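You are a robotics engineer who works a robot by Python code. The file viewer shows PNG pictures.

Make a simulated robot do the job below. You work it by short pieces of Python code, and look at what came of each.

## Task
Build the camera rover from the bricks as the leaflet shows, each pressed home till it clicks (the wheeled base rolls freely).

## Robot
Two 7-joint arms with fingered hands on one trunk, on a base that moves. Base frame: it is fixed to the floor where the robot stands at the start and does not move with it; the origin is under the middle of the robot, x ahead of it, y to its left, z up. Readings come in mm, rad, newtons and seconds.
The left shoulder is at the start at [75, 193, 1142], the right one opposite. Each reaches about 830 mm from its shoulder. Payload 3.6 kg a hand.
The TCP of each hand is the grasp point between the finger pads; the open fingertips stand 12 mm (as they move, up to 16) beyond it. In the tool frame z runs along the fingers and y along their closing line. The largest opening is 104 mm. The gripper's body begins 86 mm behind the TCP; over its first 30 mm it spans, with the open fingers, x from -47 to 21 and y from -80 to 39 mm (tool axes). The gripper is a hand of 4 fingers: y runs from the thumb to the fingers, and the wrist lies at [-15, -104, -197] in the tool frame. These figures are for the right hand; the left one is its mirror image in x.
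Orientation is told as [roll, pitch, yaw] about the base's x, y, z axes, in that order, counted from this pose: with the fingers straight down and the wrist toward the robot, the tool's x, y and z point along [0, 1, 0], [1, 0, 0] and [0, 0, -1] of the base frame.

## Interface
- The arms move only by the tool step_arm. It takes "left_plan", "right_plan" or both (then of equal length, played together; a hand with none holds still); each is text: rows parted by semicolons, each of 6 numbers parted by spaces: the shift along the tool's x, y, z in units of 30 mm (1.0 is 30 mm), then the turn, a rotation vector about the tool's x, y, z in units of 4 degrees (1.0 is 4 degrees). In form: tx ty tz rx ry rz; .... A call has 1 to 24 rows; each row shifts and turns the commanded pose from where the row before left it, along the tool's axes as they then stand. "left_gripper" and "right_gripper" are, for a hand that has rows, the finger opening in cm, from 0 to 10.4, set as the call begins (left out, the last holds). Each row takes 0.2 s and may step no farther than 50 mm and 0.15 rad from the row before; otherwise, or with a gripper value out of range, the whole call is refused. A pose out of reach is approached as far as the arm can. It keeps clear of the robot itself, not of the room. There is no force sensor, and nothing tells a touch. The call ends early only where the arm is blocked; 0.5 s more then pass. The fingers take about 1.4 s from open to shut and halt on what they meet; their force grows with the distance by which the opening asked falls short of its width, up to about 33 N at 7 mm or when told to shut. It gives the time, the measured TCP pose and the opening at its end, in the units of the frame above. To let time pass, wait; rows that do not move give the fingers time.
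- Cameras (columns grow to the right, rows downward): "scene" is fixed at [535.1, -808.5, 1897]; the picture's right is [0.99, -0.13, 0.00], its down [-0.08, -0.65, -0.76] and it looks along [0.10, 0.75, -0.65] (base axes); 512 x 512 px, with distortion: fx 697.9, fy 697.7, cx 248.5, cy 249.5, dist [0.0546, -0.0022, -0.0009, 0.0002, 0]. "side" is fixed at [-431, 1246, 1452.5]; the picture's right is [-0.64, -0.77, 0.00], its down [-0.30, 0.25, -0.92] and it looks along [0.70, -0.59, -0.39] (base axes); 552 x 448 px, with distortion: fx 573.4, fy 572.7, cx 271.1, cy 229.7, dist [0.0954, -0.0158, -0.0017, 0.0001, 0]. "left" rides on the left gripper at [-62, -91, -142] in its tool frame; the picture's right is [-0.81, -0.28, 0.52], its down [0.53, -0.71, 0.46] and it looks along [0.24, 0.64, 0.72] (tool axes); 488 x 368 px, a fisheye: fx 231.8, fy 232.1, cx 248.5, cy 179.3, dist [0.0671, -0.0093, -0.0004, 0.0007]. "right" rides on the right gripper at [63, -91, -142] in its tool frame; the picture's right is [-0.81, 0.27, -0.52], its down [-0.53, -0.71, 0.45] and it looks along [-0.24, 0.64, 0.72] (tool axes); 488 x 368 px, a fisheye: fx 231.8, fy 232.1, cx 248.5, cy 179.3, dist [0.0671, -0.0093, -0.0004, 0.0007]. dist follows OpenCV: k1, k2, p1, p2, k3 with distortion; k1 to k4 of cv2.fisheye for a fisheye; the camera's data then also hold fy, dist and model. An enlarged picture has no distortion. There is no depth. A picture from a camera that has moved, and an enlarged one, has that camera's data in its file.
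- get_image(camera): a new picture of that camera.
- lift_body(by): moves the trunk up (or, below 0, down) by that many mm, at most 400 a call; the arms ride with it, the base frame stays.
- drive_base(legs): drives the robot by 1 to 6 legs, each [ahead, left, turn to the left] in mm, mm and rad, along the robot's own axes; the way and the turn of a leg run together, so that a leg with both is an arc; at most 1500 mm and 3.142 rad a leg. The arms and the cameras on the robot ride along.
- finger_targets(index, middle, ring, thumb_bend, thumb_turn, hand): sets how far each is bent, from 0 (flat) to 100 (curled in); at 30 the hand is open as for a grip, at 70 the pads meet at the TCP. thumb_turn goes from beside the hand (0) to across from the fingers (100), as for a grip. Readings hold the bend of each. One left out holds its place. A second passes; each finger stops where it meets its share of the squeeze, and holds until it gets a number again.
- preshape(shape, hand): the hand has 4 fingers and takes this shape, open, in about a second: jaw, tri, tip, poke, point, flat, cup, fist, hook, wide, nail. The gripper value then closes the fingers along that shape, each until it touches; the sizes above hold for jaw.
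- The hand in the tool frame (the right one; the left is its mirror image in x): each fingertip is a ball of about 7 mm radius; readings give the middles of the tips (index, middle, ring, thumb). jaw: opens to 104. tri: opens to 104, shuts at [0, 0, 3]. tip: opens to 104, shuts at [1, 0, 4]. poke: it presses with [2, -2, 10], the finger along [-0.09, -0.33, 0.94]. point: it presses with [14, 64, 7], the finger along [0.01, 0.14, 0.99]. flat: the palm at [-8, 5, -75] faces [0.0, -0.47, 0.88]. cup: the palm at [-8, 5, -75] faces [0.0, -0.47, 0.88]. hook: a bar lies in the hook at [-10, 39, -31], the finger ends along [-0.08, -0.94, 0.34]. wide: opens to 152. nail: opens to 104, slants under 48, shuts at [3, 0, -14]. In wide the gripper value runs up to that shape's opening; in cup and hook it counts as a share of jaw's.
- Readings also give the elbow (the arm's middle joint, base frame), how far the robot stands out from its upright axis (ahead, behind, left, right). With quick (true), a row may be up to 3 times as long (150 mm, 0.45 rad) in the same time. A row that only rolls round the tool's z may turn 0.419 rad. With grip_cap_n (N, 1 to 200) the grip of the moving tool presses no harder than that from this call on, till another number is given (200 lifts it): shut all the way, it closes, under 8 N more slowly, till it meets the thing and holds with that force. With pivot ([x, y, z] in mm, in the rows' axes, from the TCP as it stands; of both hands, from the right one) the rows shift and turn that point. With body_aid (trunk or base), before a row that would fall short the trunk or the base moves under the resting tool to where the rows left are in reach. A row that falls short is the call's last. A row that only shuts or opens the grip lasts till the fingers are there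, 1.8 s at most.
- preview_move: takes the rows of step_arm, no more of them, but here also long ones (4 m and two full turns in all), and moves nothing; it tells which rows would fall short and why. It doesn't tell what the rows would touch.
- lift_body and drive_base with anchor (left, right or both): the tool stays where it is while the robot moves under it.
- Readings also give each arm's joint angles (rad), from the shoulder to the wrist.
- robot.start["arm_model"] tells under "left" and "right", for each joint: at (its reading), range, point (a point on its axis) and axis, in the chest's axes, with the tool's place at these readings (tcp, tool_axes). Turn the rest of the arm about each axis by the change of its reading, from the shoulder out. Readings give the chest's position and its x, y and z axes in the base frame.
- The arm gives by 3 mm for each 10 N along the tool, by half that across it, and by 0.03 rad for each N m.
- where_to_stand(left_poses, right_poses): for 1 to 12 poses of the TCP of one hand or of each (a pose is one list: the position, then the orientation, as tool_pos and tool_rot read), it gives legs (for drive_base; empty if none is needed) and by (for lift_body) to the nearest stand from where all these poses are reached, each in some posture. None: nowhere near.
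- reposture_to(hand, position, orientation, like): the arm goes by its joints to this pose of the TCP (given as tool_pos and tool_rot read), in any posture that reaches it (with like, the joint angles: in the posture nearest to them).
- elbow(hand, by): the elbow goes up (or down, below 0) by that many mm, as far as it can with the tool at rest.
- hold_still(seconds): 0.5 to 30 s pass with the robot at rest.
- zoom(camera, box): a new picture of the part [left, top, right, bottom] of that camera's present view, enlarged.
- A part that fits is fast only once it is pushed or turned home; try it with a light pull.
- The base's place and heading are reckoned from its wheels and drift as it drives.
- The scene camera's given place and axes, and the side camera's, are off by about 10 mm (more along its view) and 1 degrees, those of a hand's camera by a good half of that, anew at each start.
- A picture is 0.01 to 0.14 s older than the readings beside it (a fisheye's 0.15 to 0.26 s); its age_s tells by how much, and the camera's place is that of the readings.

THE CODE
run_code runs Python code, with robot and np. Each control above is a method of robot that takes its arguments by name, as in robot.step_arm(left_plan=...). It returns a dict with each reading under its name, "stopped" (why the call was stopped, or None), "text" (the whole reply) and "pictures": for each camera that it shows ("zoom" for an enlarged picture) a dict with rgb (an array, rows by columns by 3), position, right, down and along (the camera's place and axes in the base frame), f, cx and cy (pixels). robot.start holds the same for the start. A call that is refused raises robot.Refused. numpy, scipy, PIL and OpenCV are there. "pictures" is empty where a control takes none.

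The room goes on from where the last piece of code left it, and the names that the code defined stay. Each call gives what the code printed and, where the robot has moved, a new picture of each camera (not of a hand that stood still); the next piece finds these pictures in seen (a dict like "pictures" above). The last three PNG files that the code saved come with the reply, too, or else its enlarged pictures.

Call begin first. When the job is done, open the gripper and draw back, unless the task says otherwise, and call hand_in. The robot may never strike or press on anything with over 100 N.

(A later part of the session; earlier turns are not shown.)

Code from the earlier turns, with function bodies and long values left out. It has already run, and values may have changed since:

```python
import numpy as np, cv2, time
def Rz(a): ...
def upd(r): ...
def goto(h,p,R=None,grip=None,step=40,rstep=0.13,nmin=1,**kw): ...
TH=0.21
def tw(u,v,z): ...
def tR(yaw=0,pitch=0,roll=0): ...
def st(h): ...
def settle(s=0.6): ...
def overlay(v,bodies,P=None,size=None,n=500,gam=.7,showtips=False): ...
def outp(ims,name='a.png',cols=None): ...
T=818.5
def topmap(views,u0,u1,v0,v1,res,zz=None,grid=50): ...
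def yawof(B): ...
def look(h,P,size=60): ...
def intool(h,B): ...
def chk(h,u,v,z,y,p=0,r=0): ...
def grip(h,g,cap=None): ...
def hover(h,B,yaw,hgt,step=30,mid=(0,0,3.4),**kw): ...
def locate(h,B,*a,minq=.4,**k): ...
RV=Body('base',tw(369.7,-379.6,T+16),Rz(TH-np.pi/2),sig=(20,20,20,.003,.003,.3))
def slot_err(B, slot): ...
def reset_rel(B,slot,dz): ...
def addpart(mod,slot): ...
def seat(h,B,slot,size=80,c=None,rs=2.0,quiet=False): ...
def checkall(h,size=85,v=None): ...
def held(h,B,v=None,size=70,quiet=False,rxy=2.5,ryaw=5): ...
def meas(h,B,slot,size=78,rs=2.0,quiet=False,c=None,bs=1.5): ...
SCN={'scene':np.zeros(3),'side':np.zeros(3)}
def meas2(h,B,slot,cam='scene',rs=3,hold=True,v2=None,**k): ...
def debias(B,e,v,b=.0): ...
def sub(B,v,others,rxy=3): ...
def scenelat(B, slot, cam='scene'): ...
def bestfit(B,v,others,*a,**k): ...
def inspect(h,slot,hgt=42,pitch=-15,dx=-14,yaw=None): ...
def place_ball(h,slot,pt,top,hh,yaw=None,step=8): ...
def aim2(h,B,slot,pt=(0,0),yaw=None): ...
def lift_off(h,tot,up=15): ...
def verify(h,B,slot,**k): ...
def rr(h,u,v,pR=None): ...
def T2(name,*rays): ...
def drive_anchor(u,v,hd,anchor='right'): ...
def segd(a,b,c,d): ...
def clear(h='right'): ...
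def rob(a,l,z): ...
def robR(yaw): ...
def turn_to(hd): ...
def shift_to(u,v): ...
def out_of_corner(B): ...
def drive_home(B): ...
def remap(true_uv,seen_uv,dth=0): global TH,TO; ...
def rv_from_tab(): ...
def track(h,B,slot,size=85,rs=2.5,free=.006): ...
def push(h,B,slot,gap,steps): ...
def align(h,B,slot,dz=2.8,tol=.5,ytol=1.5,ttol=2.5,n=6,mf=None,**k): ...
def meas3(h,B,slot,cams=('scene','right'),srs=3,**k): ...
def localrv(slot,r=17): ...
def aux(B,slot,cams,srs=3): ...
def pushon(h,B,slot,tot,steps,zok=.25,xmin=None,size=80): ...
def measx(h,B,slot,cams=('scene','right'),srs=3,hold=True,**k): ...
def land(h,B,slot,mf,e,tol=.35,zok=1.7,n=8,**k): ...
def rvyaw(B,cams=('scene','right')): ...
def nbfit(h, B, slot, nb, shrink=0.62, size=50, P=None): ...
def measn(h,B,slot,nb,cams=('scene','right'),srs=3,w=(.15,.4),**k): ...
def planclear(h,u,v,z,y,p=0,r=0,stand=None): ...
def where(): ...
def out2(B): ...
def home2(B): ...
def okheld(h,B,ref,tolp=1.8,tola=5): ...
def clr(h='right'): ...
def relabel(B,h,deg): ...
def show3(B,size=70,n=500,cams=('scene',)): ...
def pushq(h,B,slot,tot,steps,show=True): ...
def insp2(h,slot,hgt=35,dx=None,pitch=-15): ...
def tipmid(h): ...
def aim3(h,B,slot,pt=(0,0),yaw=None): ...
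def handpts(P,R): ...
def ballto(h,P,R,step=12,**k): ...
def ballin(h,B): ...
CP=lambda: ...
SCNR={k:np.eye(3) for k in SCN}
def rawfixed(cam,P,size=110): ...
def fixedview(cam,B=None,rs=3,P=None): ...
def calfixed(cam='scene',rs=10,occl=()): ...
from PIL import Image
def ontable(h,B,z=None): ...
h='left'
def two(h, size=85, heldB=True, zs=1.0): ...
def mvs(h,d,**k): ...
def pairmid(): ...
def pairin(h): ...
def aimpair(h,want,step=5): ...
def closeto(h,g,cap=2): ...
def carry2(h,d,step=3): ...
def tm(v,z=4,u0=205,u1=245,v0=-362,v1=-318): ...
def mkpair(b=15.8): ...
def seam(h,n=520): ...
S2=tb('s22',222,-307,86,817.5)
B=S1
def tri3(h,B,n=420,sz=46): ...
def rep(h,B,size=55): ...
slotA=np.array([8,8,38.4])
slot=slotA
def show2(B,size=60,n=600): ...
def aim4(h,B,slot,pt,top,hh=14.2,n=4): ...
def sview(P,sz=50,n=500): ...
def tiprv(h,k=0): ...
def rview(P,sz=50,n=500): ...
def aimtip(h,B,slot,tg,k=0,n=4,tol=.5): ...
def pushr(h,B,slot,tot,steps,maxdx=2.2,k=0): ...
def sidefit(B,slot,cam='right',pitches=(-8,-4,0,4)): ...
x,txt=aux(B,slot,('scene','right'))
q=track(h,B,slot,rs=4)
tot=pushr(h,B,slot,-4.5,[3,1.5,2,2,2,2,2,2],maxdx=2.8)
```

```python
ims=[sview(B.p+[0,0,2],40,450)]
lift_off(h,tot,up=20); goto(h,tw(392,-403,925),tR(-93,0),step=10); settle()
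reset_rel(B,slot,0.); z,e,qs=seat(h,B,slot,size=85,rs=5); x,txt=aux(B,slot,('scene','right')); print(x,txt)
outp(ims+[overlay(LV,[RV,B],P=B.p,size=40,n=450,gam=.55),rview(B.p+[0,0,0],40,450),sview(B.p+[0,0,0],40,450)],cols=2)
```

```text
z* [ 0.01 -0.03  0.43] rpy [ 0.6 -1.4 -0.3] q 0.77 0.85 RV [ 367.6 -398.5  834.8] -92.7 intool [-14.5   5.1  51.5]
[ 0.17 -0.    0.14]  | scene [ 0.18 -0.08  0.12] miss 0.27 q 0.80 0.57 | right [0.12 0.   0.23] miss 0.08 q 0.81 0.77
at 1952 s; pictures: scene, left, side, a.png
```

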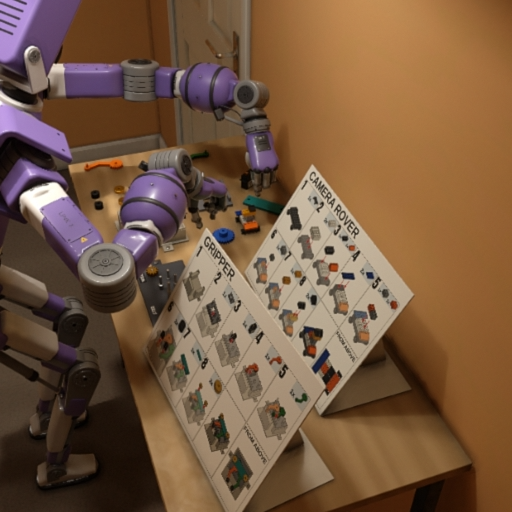

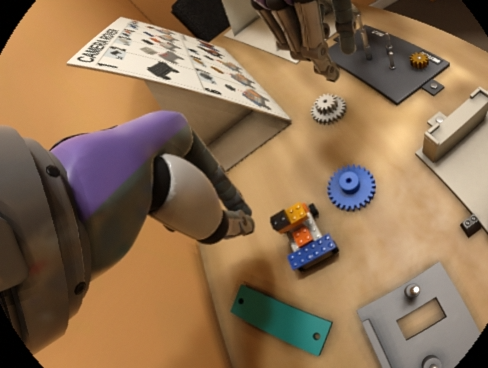

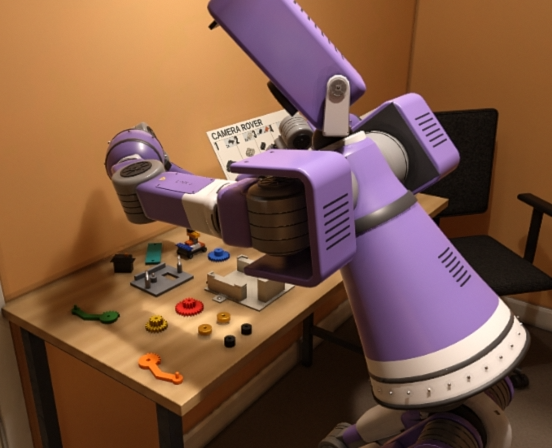

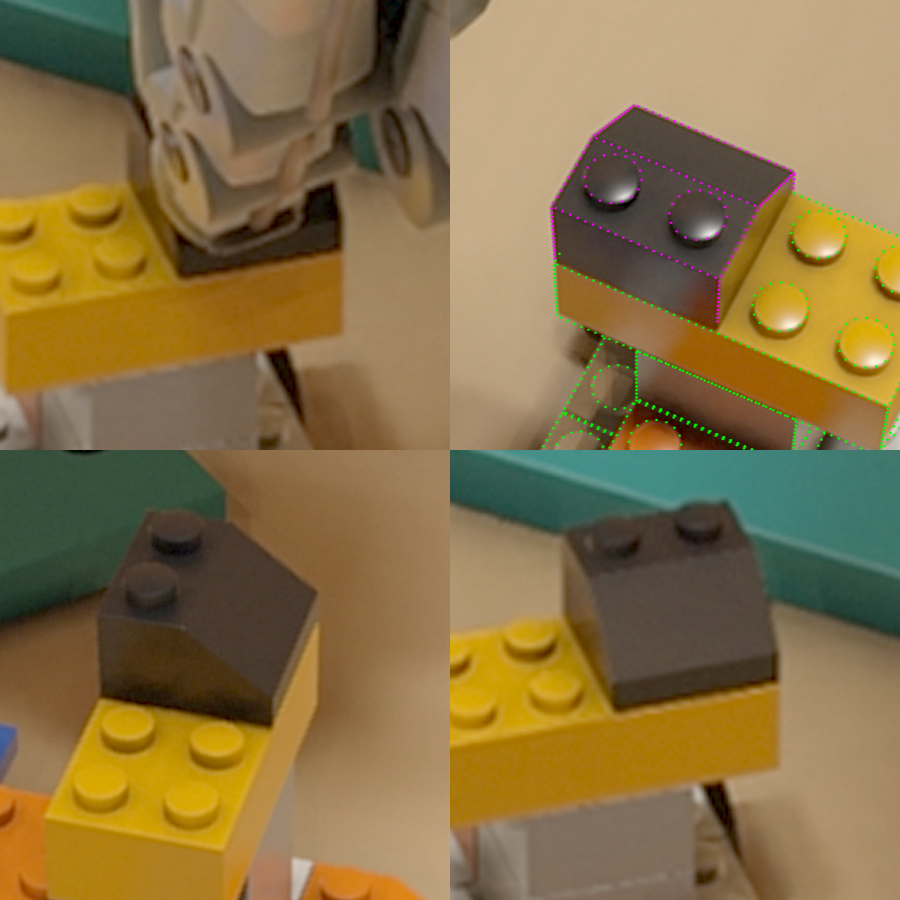

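```python
goto('right',tw(225,-505,1040),tR(27),step=20); goto('right',tw(190,-570,1150),tR(18),step=20); clr()
goto(h,tw(378,-400,935),tR(-48),step=15,rstep=.1); goto(h,tw(378,-392,930),tR(-10),step=15,rstep=.1)
ims=[]
for (yw,pt,P) in [(-10,-15,(385,-385,912)),(10,-28,(395,-375,905))]:
    goto(h,tw(*P),tR(yw,pt),step=10,rstep=.08); settle(); st(h)
    reset_rel(B,slot,0.); z,e,qs=seat(h,B,slot,size=85,rs=5); P_=B.p+RV.R@np.array([2,-2,0.])
    ims.append(look(h,P_,44).virt(P_,36,600,.5).rgb)
outp(ims)
```

```text
clear: upper 206 fore 192 hand 155 cam 281 | elbow [ -40. -780. 1147.] wrist [  96. -619. 1345.]
left tab [ 384.36 -384.99  910.9 ] ypr [ -9.81 -14.78  -0.34] open 0.0 elb [ 190.96  -64.33 1130.7 ] q [2.087, 0.18, -1.768, 1.691, 0.606, -1.265, 1.588]
z* [0.11 0.02 0.31] rpy [ 0.5 -0.8  0.1] q 0.80 0.85 RV [ 367.1 -399.8  835.2] -92.8 intool [-22.6 -13.8  34.7]
left tab [ 393.9  -374.63  906.6 ] ypr [  9.61 -28.13   0.11] open 0.0 elb [ 193.04 -111.88 1112.7 ] q [2.039, 0.019, -1.852, 1.616, 0.4, -1.637, 1.909]
z* [0.11 0.06 0.16] rpy [-0.3 -1.1 -0.2] q 0.77 0.81 RV [ 367.  -400.3  835.4] -92.8 intool [-28.7 -36.4  17.1]
at 1963 s; pictures: scene, right, left, side, a.png
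```

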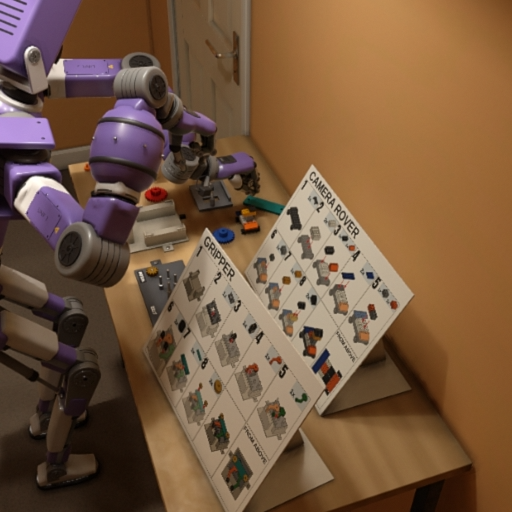

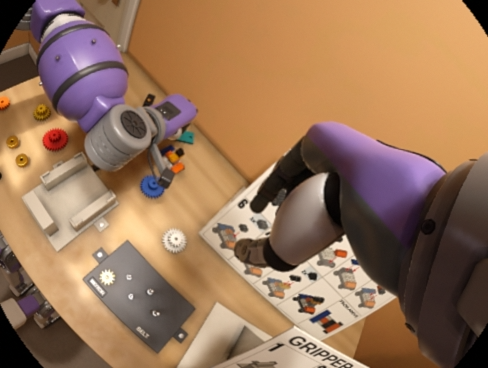

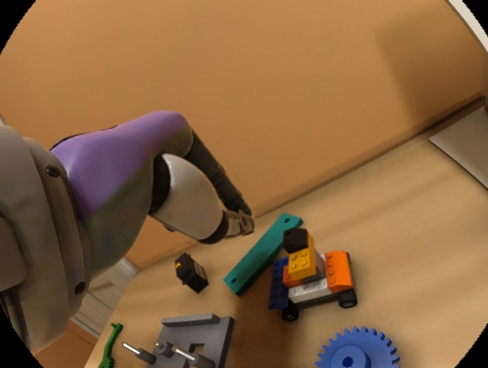

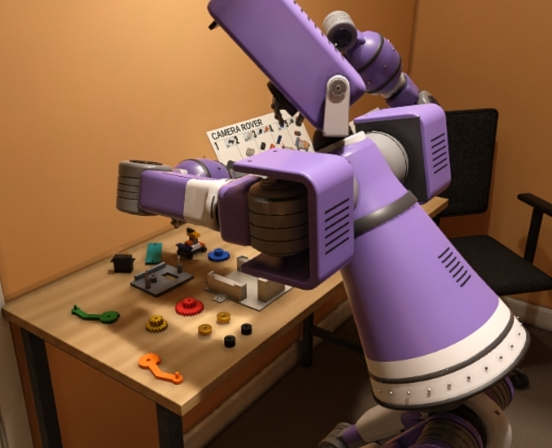

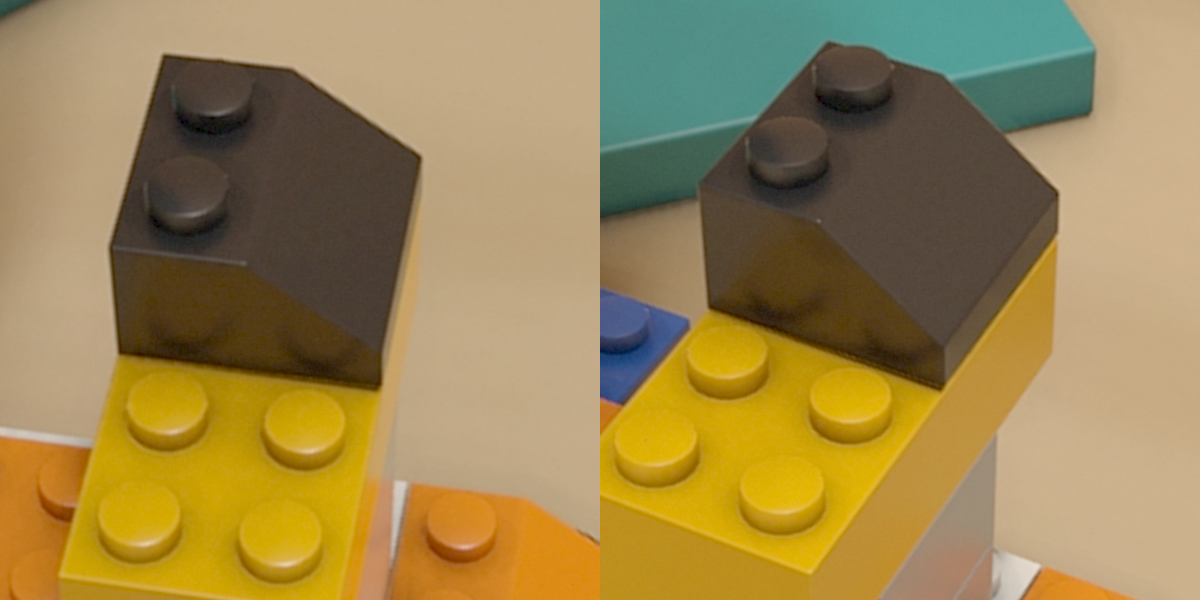

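```python
addpart('s22',slotA); Bs=checkall(h,size=95); RV.parts.pop()
for nm,i in (('yellow',10),('slope',11)): print(nm,slot_err(Bs[i],(RV.parts+[('s22',slotA)])[i][1]).round(2))
v=look(h,B.p+RV.R@np.array([6,0,0.]),30)
outp([v.virt(B.p+RV.R@np.array([7.9,-7.9,0.]),9,450,.45).rgb,v.virt(B.p+RV.R@np.array([7.9,7.9,0.]),9,450,.45).rgb,v.virt(B.p+RV.R@np.array([-7.9,-7.9,0.]),9,450,.45).rgb]+[look(h,P_,30).virt(P_,9,450,.45).rgb for P_ in [RV.p+RV.R@np.array(o) for o in([15.9,-7.9,19.2],[15.9,-15.9,0],[31.9,-15.9,0])]],cols=3)
```

```text
base [0. 0. 0.] z* [0.01 0.01 0.01] rpy [-0.   0.1 -0. ] (np.int64(62), 64)
  b24 [-8.  0.  0.] z* [-0.02 -0.02 -0.22] rpy [-0.2 -0.4 -0.3] (np.int64(79), 90)
  b24 [8. 0. 0.] z* [ 0.18  0.1  -0.02] rpy [ 0.5 -0.6 -0.2] (np.int64(122), 129)
  s24 [24.  0.  0.] z* [-0.04 -0.02 -0.1 ] rpy [-0.2 -0.2  0.1] (np.int64(269), 336)
  b24 [-24.   0.   0.] z* [ 0.05  0.04 -0.19] rpy [0.3 0.2 0.2] (np.int64(21), 21)
  p23 [-24.   12.    9.6] z* [ 0.03  0.02 -0.02] rpy [-0.3  0.2  0. ] (np.int64(161), 200)
  p23 [-24.  -12.    9.6] z* [-0.   -0.   -0.02] rpy [-0.2 -0.5 -0.1] (np.int64(214), 271)
  b22 [-8.   0.   9.6] z* [0.03 0.02 0.3 ] rpy [0.9 0.1 1. ] (np.int64(105), 117)
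  b22 [8.  0.  9.6] z* [0.17 0.1  0.  ] rpy [ 0.1  0.4 -0.2] (np.int64(73), 91)
  b22 [ 8.   0.  19.2] z* [ 0.14  0.08 -0.6 ] rpy [-0.5 -2.6 -0. ] (np.int64(63), 69)
  b24 [ 8.   0.  28.8] z* [0.01 0.   0.28] rpy [0.9 0.6 0.2] (np.int64(235), 268)
  s22 [ 8.   8.  38.4] z* [0.09 0.05 0.03] rpy [-0.4 -1.  -0.1] (np.int64(141), 164)
yellow [-0.13  0.25  0.02  0.93  0.64  0.21]
slope [-0.01  0.25 -0.15 -0.44 -1.04 -0.11]
at 1963 s; pictures: a.png
```

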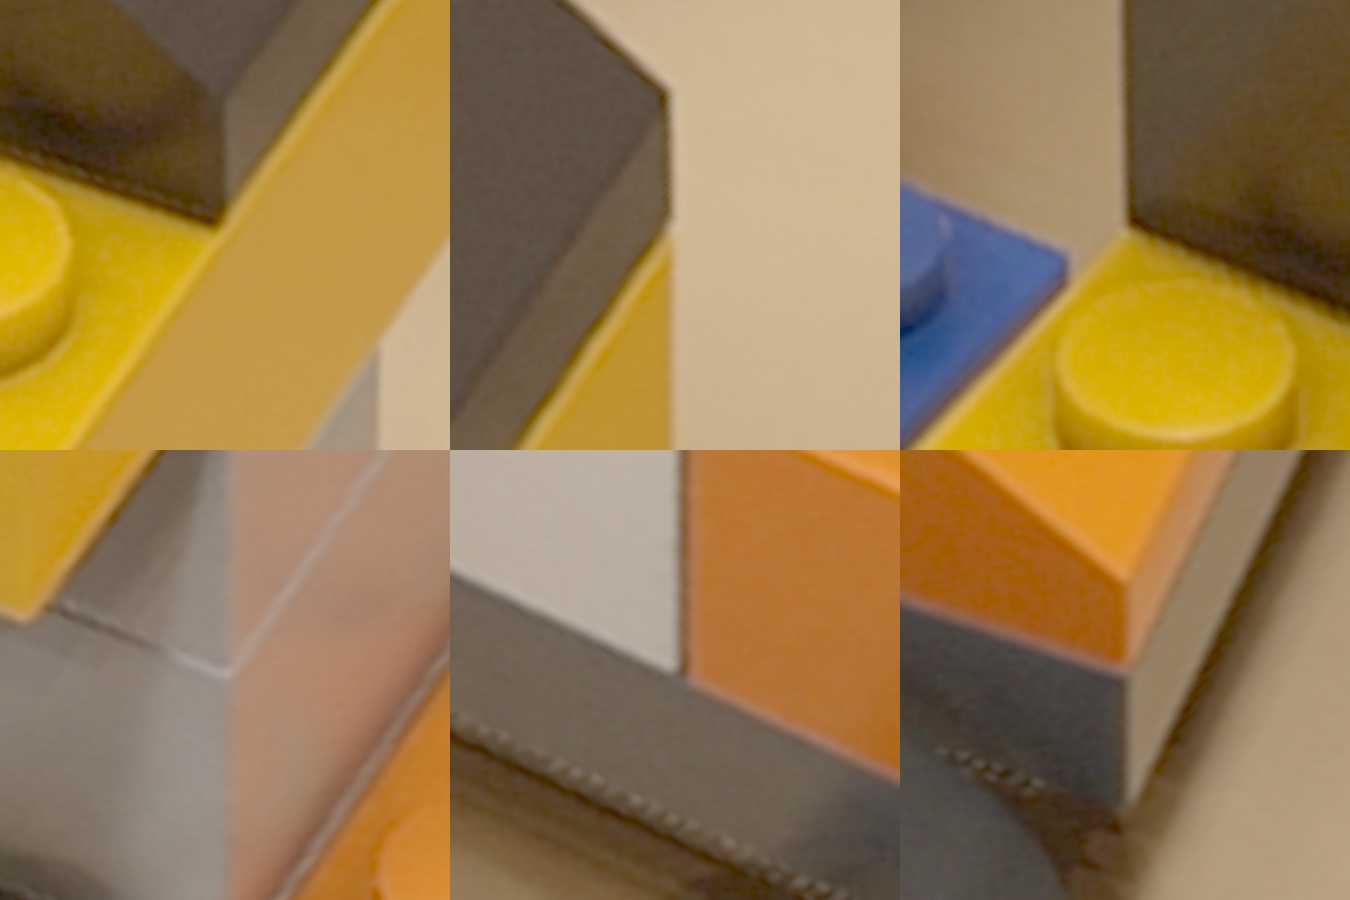

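```python
def to_along():
    goto(h,tw(380,-392,935),tR(-10),step=15,rstep=.1); goto(h,tw(380,-400,935),tR(-50),step=15,rstep=.1); goto(h,tw(385,-402,935),tR(-93,8),step=15,rstep=.1)
def right_side():
    goto('right',tw(220,-510,1060),tR(26),step=20); goto('right',tw(235,-488,990),tR(29),step=15); goto('right',tw(238,-480,935),tR(28),step=12); settle(); clr()
def right_park():
    goto('right',tw(225,-505,1040),tR(27),step=20); goto('right',tw(190,-570,1150),tR(18),step=20); clr()
to_along(); goto(h,tw(382,-405,922),tR(-93,20),step=10,rstep=.1); right_side()
reset_rel(B,slot,0.); q=track(h,B,slot,rs=5); print(q); SCN['right']=np.zeros(3); SCNR['right']=np.eye(3); calfixed('right',8,occl=[B])
aimtip(h,B,slot,(5,-.6,29),n=1); aimtip(h,B,slot,(5,-.6,20),tol=.5)
outp([rview(B.p+[0,0,7],45),sview(B.p+[0,0,7],45)],cols=2)
```

```text
clear: upper 166 fore 103 hand 134 cam 249 | elbow [ -20. -768. 1078.] wrist [ 154. -543. 1128.]
0.7471660916707737
 cal right q 0.70 [0.6  0.1  0.14] [1.4 0.4 0. ]
 cal right q 0.72 [0.58 0.11 0.15] [1.3 0.4 0. ]
index [ 4.7 -1.5 28.3] thumb [-3.6 -0.6 32.2] [-1.1, 2.4, 4.2] [-0.2, -6.7, 3.3]
index [ 4.5 -0.9 20.4] thumb [-3.7 -0.  24.4] [-1.1, 2.4, 4.2] [-0.2, -6.7, 3.3]
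at 1980 s; pictures: scene, right, left, side, a.png
```

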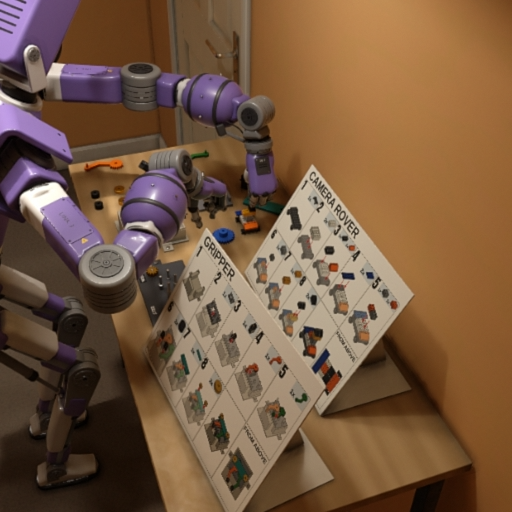

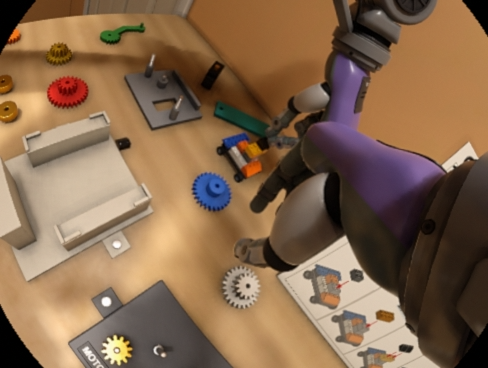

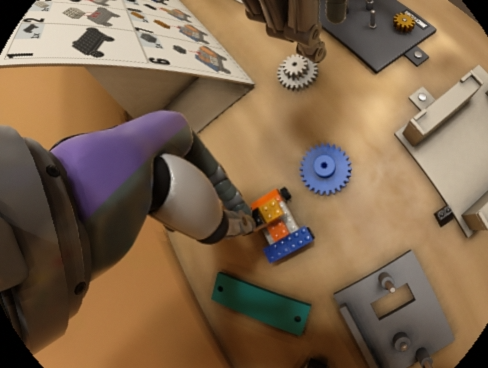

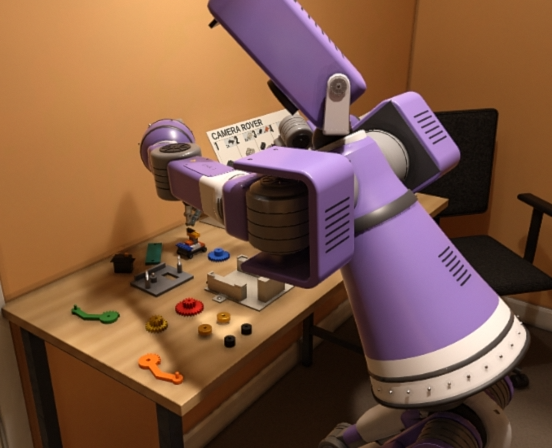

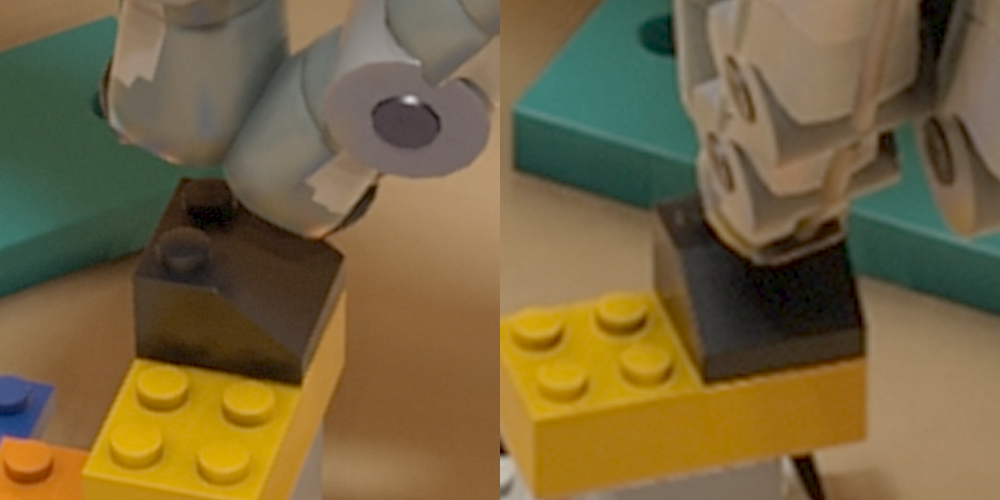

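```python
tot=pushr(h,B,slot,-4.5,[4.5,3,3,2,2,2,1.2,1.2],maxdx=3.2)
Image.fromarray(sview(B.p+[0,0,2],40,500)).save('b.png')
```

```text
0.0 tip [ 4.9 -1.  16.3] hand [ 3.  -0.9 18.2] q 0.75 tilt 0.2 RV [ 366.9 -398.1  835.8] [-1.1, 2.4, 4.2] [-0.2, -6.7, 3.3]
3.0 tip [ 4.6 -1.1 13.8] hand [ 2.7 -1.  15.7] q 0.76 tilt 0.2 RV [ 367.1 -397.   835.9] [-1.1, 2.4, 4.2] [-0.2, -6.7, 3.3]
6.0 tip [ 5.2 -1.1 12.5] hand [ 3.4 -1.  14.4] q 0.75 tilt 0.2 RV [ 366.5 -397.8  836. ] [-1.1, 2.4, 4.2] [-0.2, -6.7, 3.3]
8.0 tip [ 6.1 -1.4 11.8] hand [ 4.3 -1.3 13.8] q 0.74 tilt 0.2 RV [ 367.4 -397.6  836.2] [-1.1, 2.4, 4.2] [-0.2, -6.7, 3.3]
10.0 tip [ 6.4 -1.6 11.6] hand [ 4.5 -1.5 13.6] q 0.75 tilt 0.2 RV [ 367.4 -397.2  836.2] [-1.1, 2.4, 4.2] [-0.2, -6.7, 3.3]
12.0 tip [ 6.7 -1.9 11.4] hand [ 4.9 -1.8 13.3] q 0.76 tilt 0.2 RV [ 367.3 -397.3  835.9] [-1.1, 2.4, 4.2] [0.8, -8.1, 2.8]
13.2 tip [ 7.  -2.1 11.2] hand [ 5.1 -2.  13.1] q 0.76 tilt 0.2 RV [ 367.4 -397.3  836. ] [-1.1, 2.4, 4.2] [0.8, -8.1, 2.8]
14.399999999999999 tip [ 7.2 -2.1 11.1] hand [ 5.3 -2.  13. ] q 0.74 tilt 0.2 RV [ 367.4 -396.9  836. ] [-1.1, 2.4, 4.2] [0.8, -8.1, 2.8]
at 1989 s; pictures: scene, left, side, a.png, b.png
```

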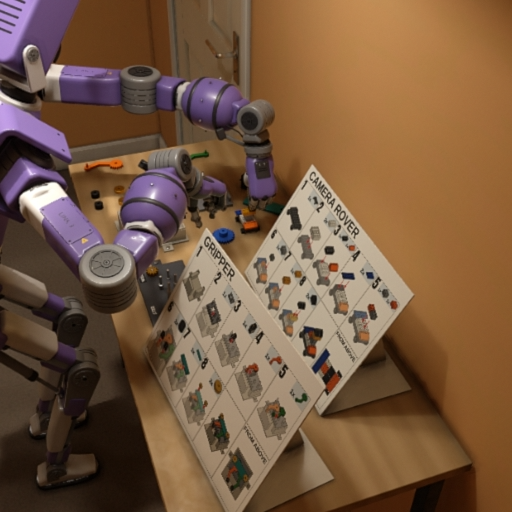

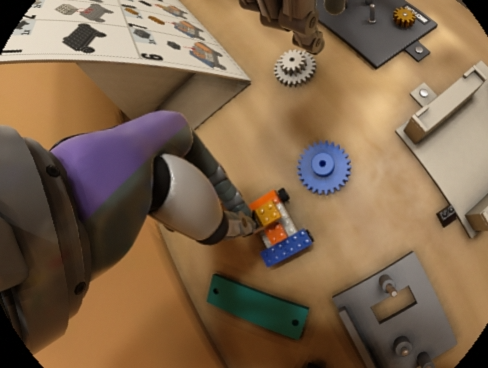

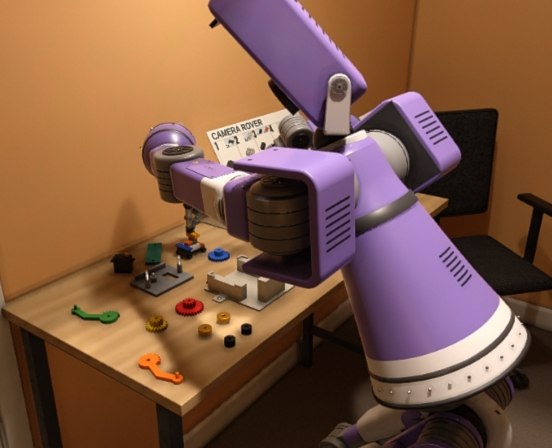

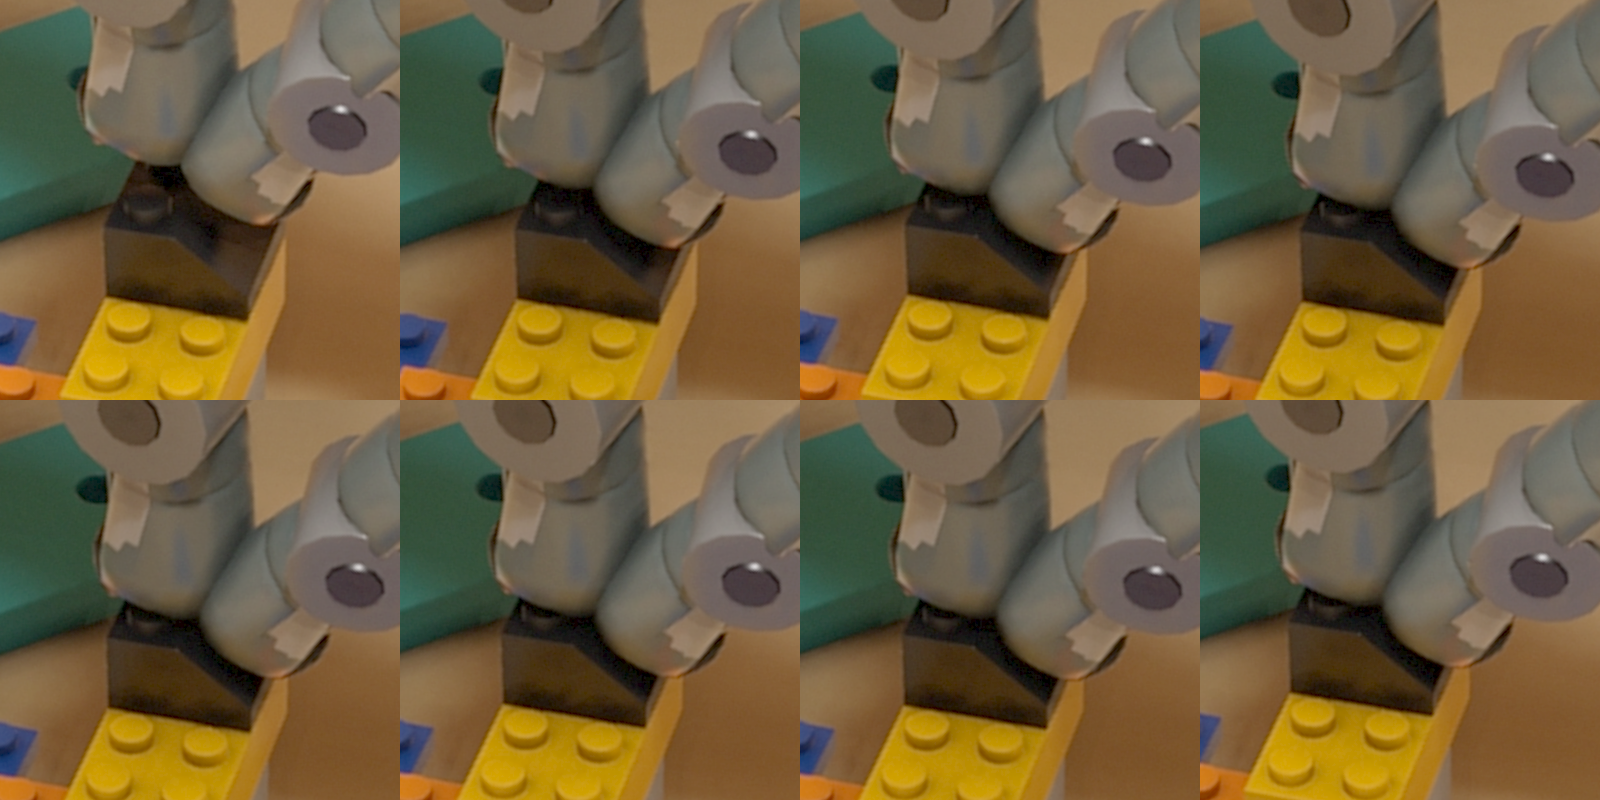

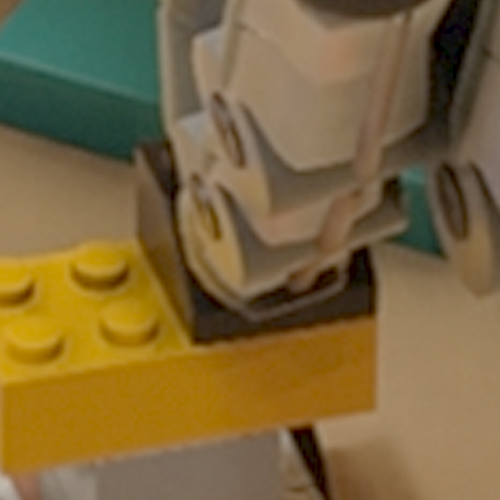

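```python
lift_off(h,tot,up=20); goto(h,tw(392,-403,925),tR(-93,0),step=10); settle()
reset_rel(B,slot,0.); z,e,qs=seat(h,B,slot,size=85,rs=5); x,txt=aux(B,slot,('scene','right')); print(x,txt)
right_park(); goto(h,tw(378,-400,935),tR(-48),step=15,rstep=.1); goto(h,tw(378,-392,930),tR(-10),step=15,rstep=.1)
for (yw,pt,P) in [(-10,-15,(385,-385,912)),(10,-28,(395,-373,905))]:
    goto(h,tw(*P),tR(yw,pt),step=10,rstep=.08); settle()
    reset_rel(B,slot,0.); z,e,qs=seat(h,B,slot,size=85,rs=5)
def corners(h,B,offs): 
    v=look(h,B.p+RV.R@np.array([2,0,0.]),32); return [v.virt(B.p+RV.R@np.array(o,float),9,450,.45).rgb for o in offs]
outp(corners(h,B,[(7.9,-7.9,0),(7.9,7.9,0),(-7.9,-7.9,0)]),cols=3)
```

```text
z* [-0.07  0.15  0.22] rpy [-0.3 -0.4 -0. ] q 0.74 0.86 RV [ 367.7 -396.7  835.8] -92.6 intool [-14.    6.5  52.2]
[ 0.18  0.19 -0.33]  | scene [ 0.17  0.09 -0.27] miss 0.37 q 0.80 0.57 | right [ 0.17  0.23 -0.42] miss 0.27 q 0.83 0.71
  clear: upper 198 fore 187 hand 155 cam 283 | elbow [ -32. -779. 1146.] wrist [  98. -618. 1348.]
z* [0.19 0.04 0.77] rpy [-0.8 -0.3  0.2] q 0.75 0.86 RV [ 366.9 -398.3  835. ] -92.9 intool [-20.5 -14.6  36.1]
z* [0.28 0.15 0.25] rpy [-1.2  0.   0.2] q 0.73 0.82 RV [ 367.4 -398.3  834.4] -92.9 intool [-27.  -36.1  16.7]
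at 2009 s; pictures: scene, right, left, side, a.png
```

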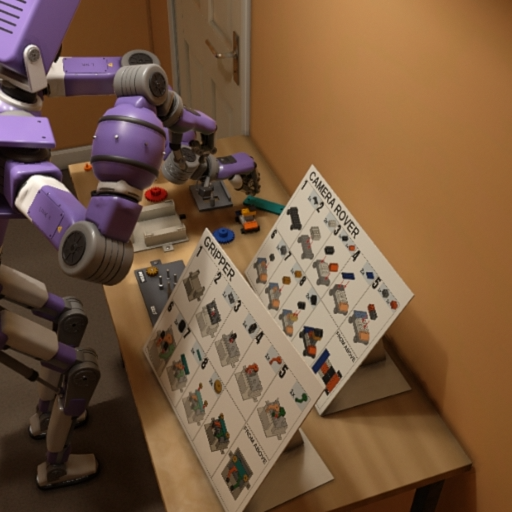

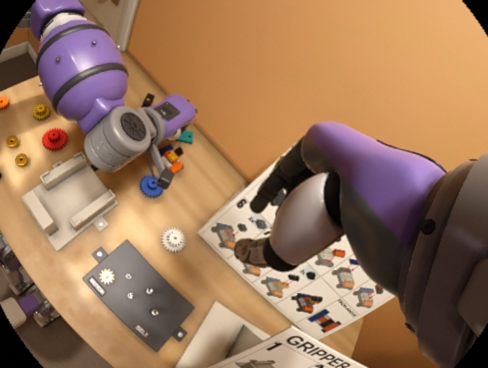

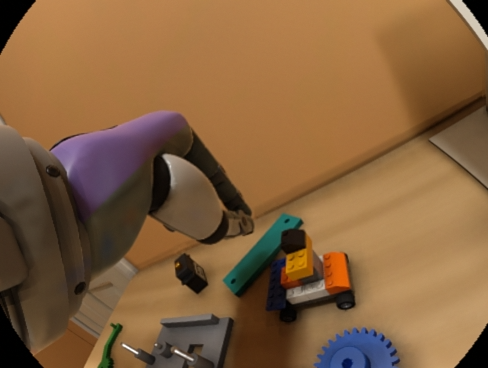

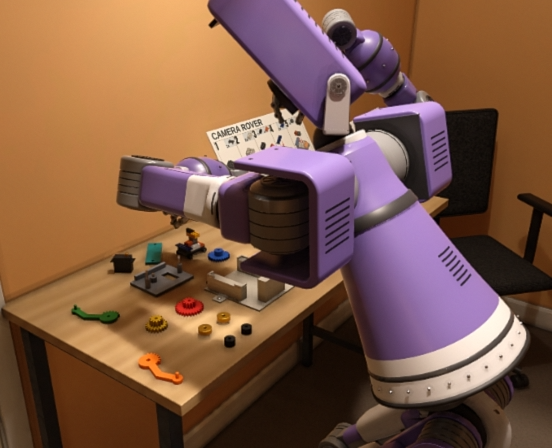

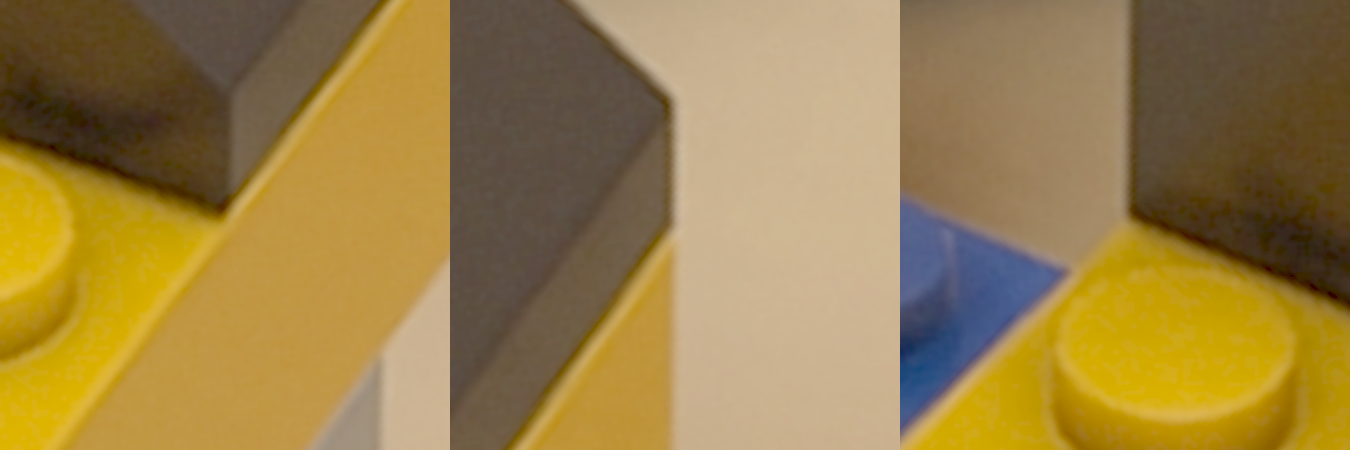

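```python
addpart('s22',slotA); Bs=checkall(h,size=95)
for i in (8,9,10,11): print(RV.parts[i],slot_err(Bs[i],RV.parts[i][1]).round(2))
v=look(h,RV.p+RV.R@np.array([6,-4,22.]),56); outp([v.virt(RV.p+RV.R@np.array([6,-4,24.]),50,750,.5).rgb,sview(RV.p+RV.R@np.array([8,0,24.]),55,750)])
```

```text
base [0. 0. 0.] z* [0.01 0.01 0.04] rpy [-0.   0.1 -0.1] (np.int64(58), 60)
  b24 [-8.  0.  0.] z* [ 0.01  0.01 -0.33] rpy [-0.3 -0.5 -0.3] (np.int64(78), 91)
  b24 [8. 0. 0.] z* [ 0.2   0.12 -0.03] rpy [ 0.6 -0.6 -0.1] (np.int64(120), 128)
  s24 [24.  0.  0.] z* [-0.05 -0.02 -0.05] rpy [-0.   0.   0.1] (np.int64(269), 329)
  b24 [-24.   0.   0.] z* [ 0.07  0.06 -0.27] rpy [ 0.1  0.4 -0. ] (np.int64(18), 21)
  p23 [-24.   12.    9.6] z* [-0.01 -0.01  0.02] rpy [ 0.4 -0.5 -0.3] (np.int64(154), 186)
  p23 [-24.  -12.    9.6] z* [ 0.    0.   -0.04] rpy [-0.1 -0.5  0.1] (np.int64(217), 271)
  b22 [-8.   0.   9.6] z* [0.09 0.07 0.26] rpy [ 1.2 -1.2 -0.2] (np.int64(101), 123)
  b22 [8.  0.  9.6] z* [0.28 0.16 0.14] rpy [ 0.8  0.2 -0.5] (np.int64(76), 95)
  b22 [ 8.   0.  19.2] z* [ 0.19  0.11 -0.08] rpy [ 0.3 -1.3 -0. ] (np.int64(59), 66)
  b24 [ 8.   0.  28.8] z* [0.14 0.08 0.57] rpy [-0.2  0.5  0.4] (np.int64(241), 268)
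  s22 [ 8.   8.  38.4] z* [0.28 0.15 0.12] rpy [-1.5 -0.7  0.2] (np.int64(133), 164)
('b22', array([8. , 0. , 9.6])) [ 0.28  0.16  0.14  0.82  0.22 -0.55]
('b22', array([ 8. ,  0. , 19.2])) [ 0.21  0.09 -0.05  0.26 -1.35 -0.02]
('b24', array([ 8. ,  0. , 28.8])) [-0.12  0.53  0.1  -0.2   0.55  0.39]
('s22', array([ 8. ,  8. , 38.4])) [ 0.08  0.53 -0.22 -1.51 -0.67  0.22]
at 2009 s; pictures: a.png
```

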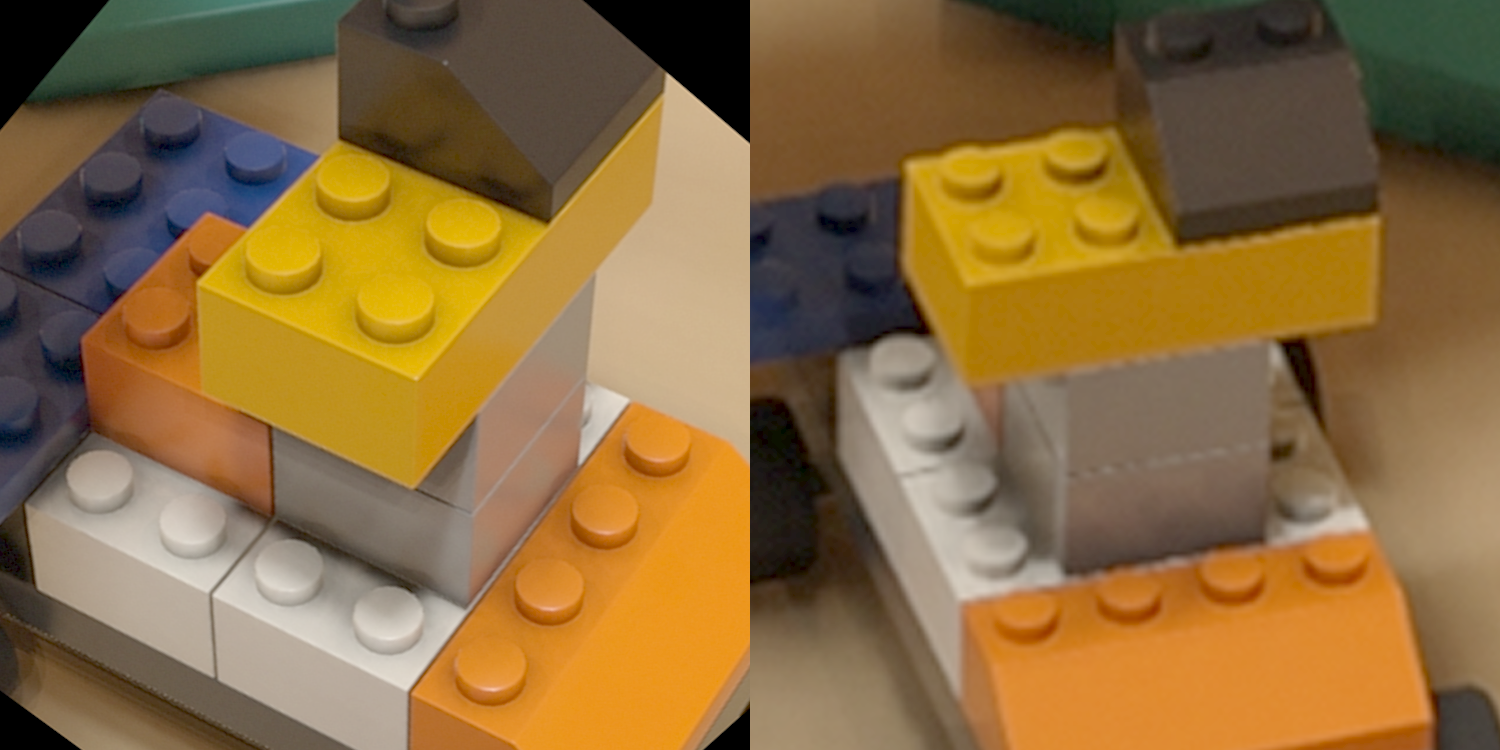

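```python
print(len(RV.parts))
for a in [(223,-308,812,-94.5),(250,-347,812,0),(250,-347,833,-90)]: chk('left',*a)
goto(h,tw(370,-365,940),tR(0,-10),step=12,rstep=.1); goto(h,tw(300,-340,930),tR(-50),step=18,rstep=.1); goto(h,tw(240,-315,900),tR(-94.5),step=15,rstep=.1)
upd(robot.preshape(shape='nail',hand='left')); grip(h,27,5); B=S2; B.zin=None
B.p=tw(223,-308.4,818); B.R=Rz(TH+np.radians(85.5)); B.sig=np.array([20,20,3,.002,.002,.3])
v=locate(h,B,rxy=6,ryaw=5,minq=.3); print(B.desc(),intool(h,B)); st(h)
outp([overlay(v,[B],n=500,gam=.5),(255*(topmap([look(h,tw(222,-300,T),140)],180,260,-340,-260,0.16,T,10)/255.)**.6).astype(np.uint8)])
```

```text
12
left (223, -308, 812, -94.5, 0, 0) err 0.0 q [ 2.48  0.22 -2.55  1.86  0.09  0.2   1.46] marg 0.02 elb [ 175.  -38. 1234.] | every row is in reach
left (250, -347, 812, 0, 0, 0) err 0.0 q [ 1.93  0.2  -1.86  1.97  0.67 -1.53  1.9 ] marg 0.47 elb [ 186.  -54. 1081.] | every row is in reach
left (250, -347, 833, -90, 0, 0) err 0.0 q [ 2.53  0.09 -2.55  1.76  0.3   0.22  1.44] marg 0.02 elb [ 173.  -80. 1251.] | every row is in reach
 opening 27.0 tips [-2.2, 20.6, -12.6] [-2.1, -22.5, -14.2]
 fit: ['l/0: 175 of 206']
tab [ 224.19 -308.6   818.78] yaw 85.10 pitch 0.01 roll 0.00 [-14.06  -5.26  82.24]
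left tab [ 239.69 -315.2   902.  ] ypr [-94.03  -0.11  -0.11] open 27.0 elb [ 154.89   52.87 1128.9 ] q [2.07, 0.578, -1.672, 1.873, 1.787, -0.869, -0.459]
at 2018 s; pictures: scene, left, side, a.png
```

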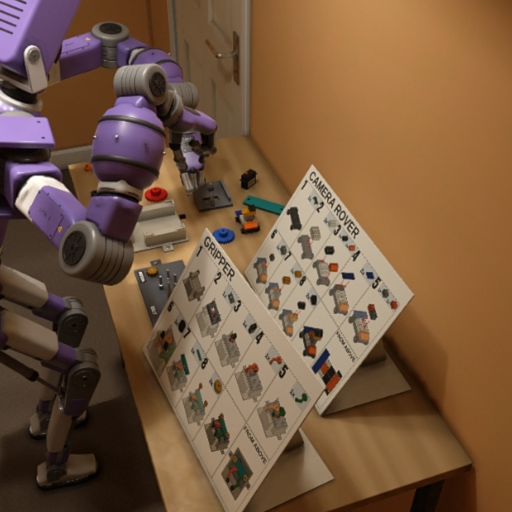

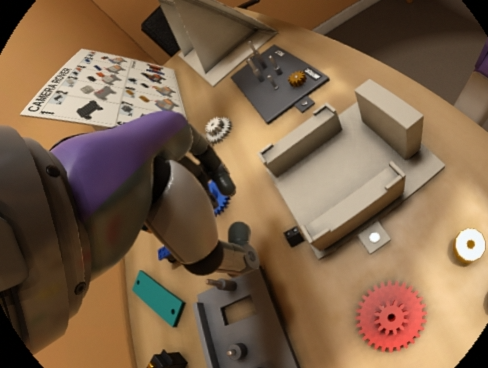

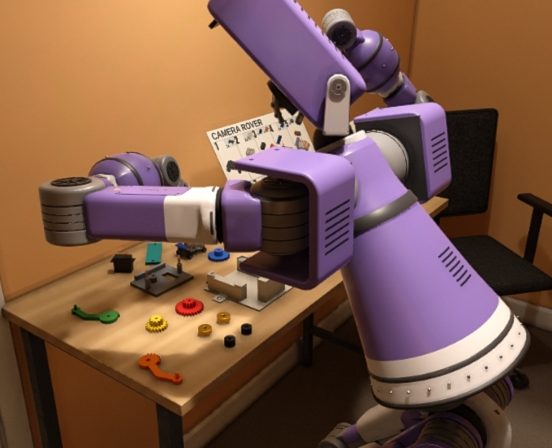

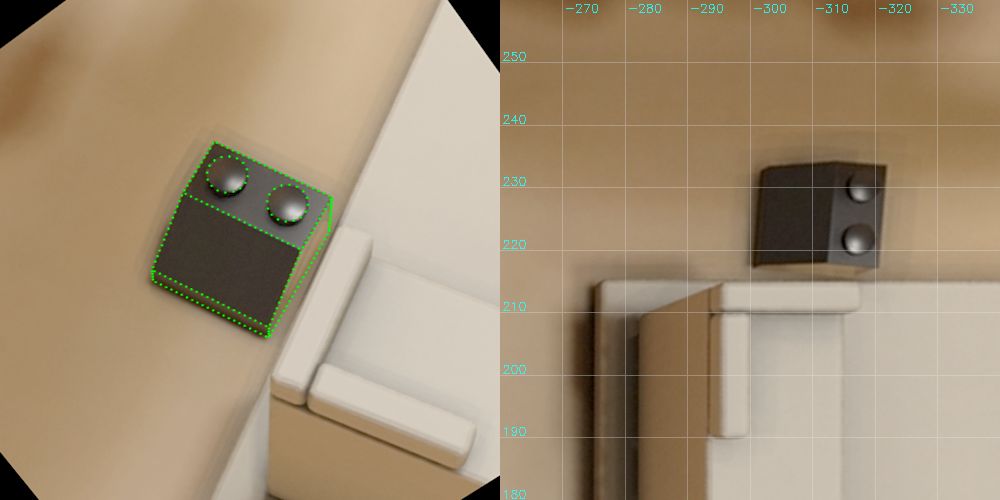

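```python
chk('left',226,-308,812,-95)
hover(h,B,yawof(B)-180,42,step=10,mid=(-3.2,0,-6)); v=locate(h,B,rxy=3,ryaw=2.5,minq=.3); print(B.desc(),intool(h,B))
hover(h,B,yawof(B)-180,18,step=8,mid=(-3.2,0,-6)); v=locate(h,B,rxy=3,ryaw=2.5,minq=.3); print(B.desc(),intool(h,B)); st(h)
outp([overlay(v,[B],n=500,gam=.5,showtips=True),sview(B.p+[0,0,15],80,500)])
```

```text
left (226, -308, 812, -95, 0, 0) err 0.0 q [ 1.92  0.58 -1.77  1.85  1.65 -0.74 -0.52] marg 0.67 elb [ 150.   56. 1085.] | every row is in reach
 fit: ['l/0: 100 of 206']
tab [ 224.47 -309.56  817.94] yaw 85.05 pitch -0.02 roll 0.00 [-2.66  0.16 35.36]
 fit: ['l/0: 82 of 177']
tab [ 224.03 -306.36  821.04] yaw 83.01 pitch -0.01 roll 0.01 [-3.81 -2.36  8.66]
left tab [ 229.27 -309.58  830.7 ] ypr [-95.12  -0.11   0.  ] open 27.1 elb [ 150.66   58.01 1091.8 ] q [1.929, 0.581, -1.726, 1.854, 1.67, -0.784, -0.51]
at 2022 s; pictures: scene, left, side, a.png
```

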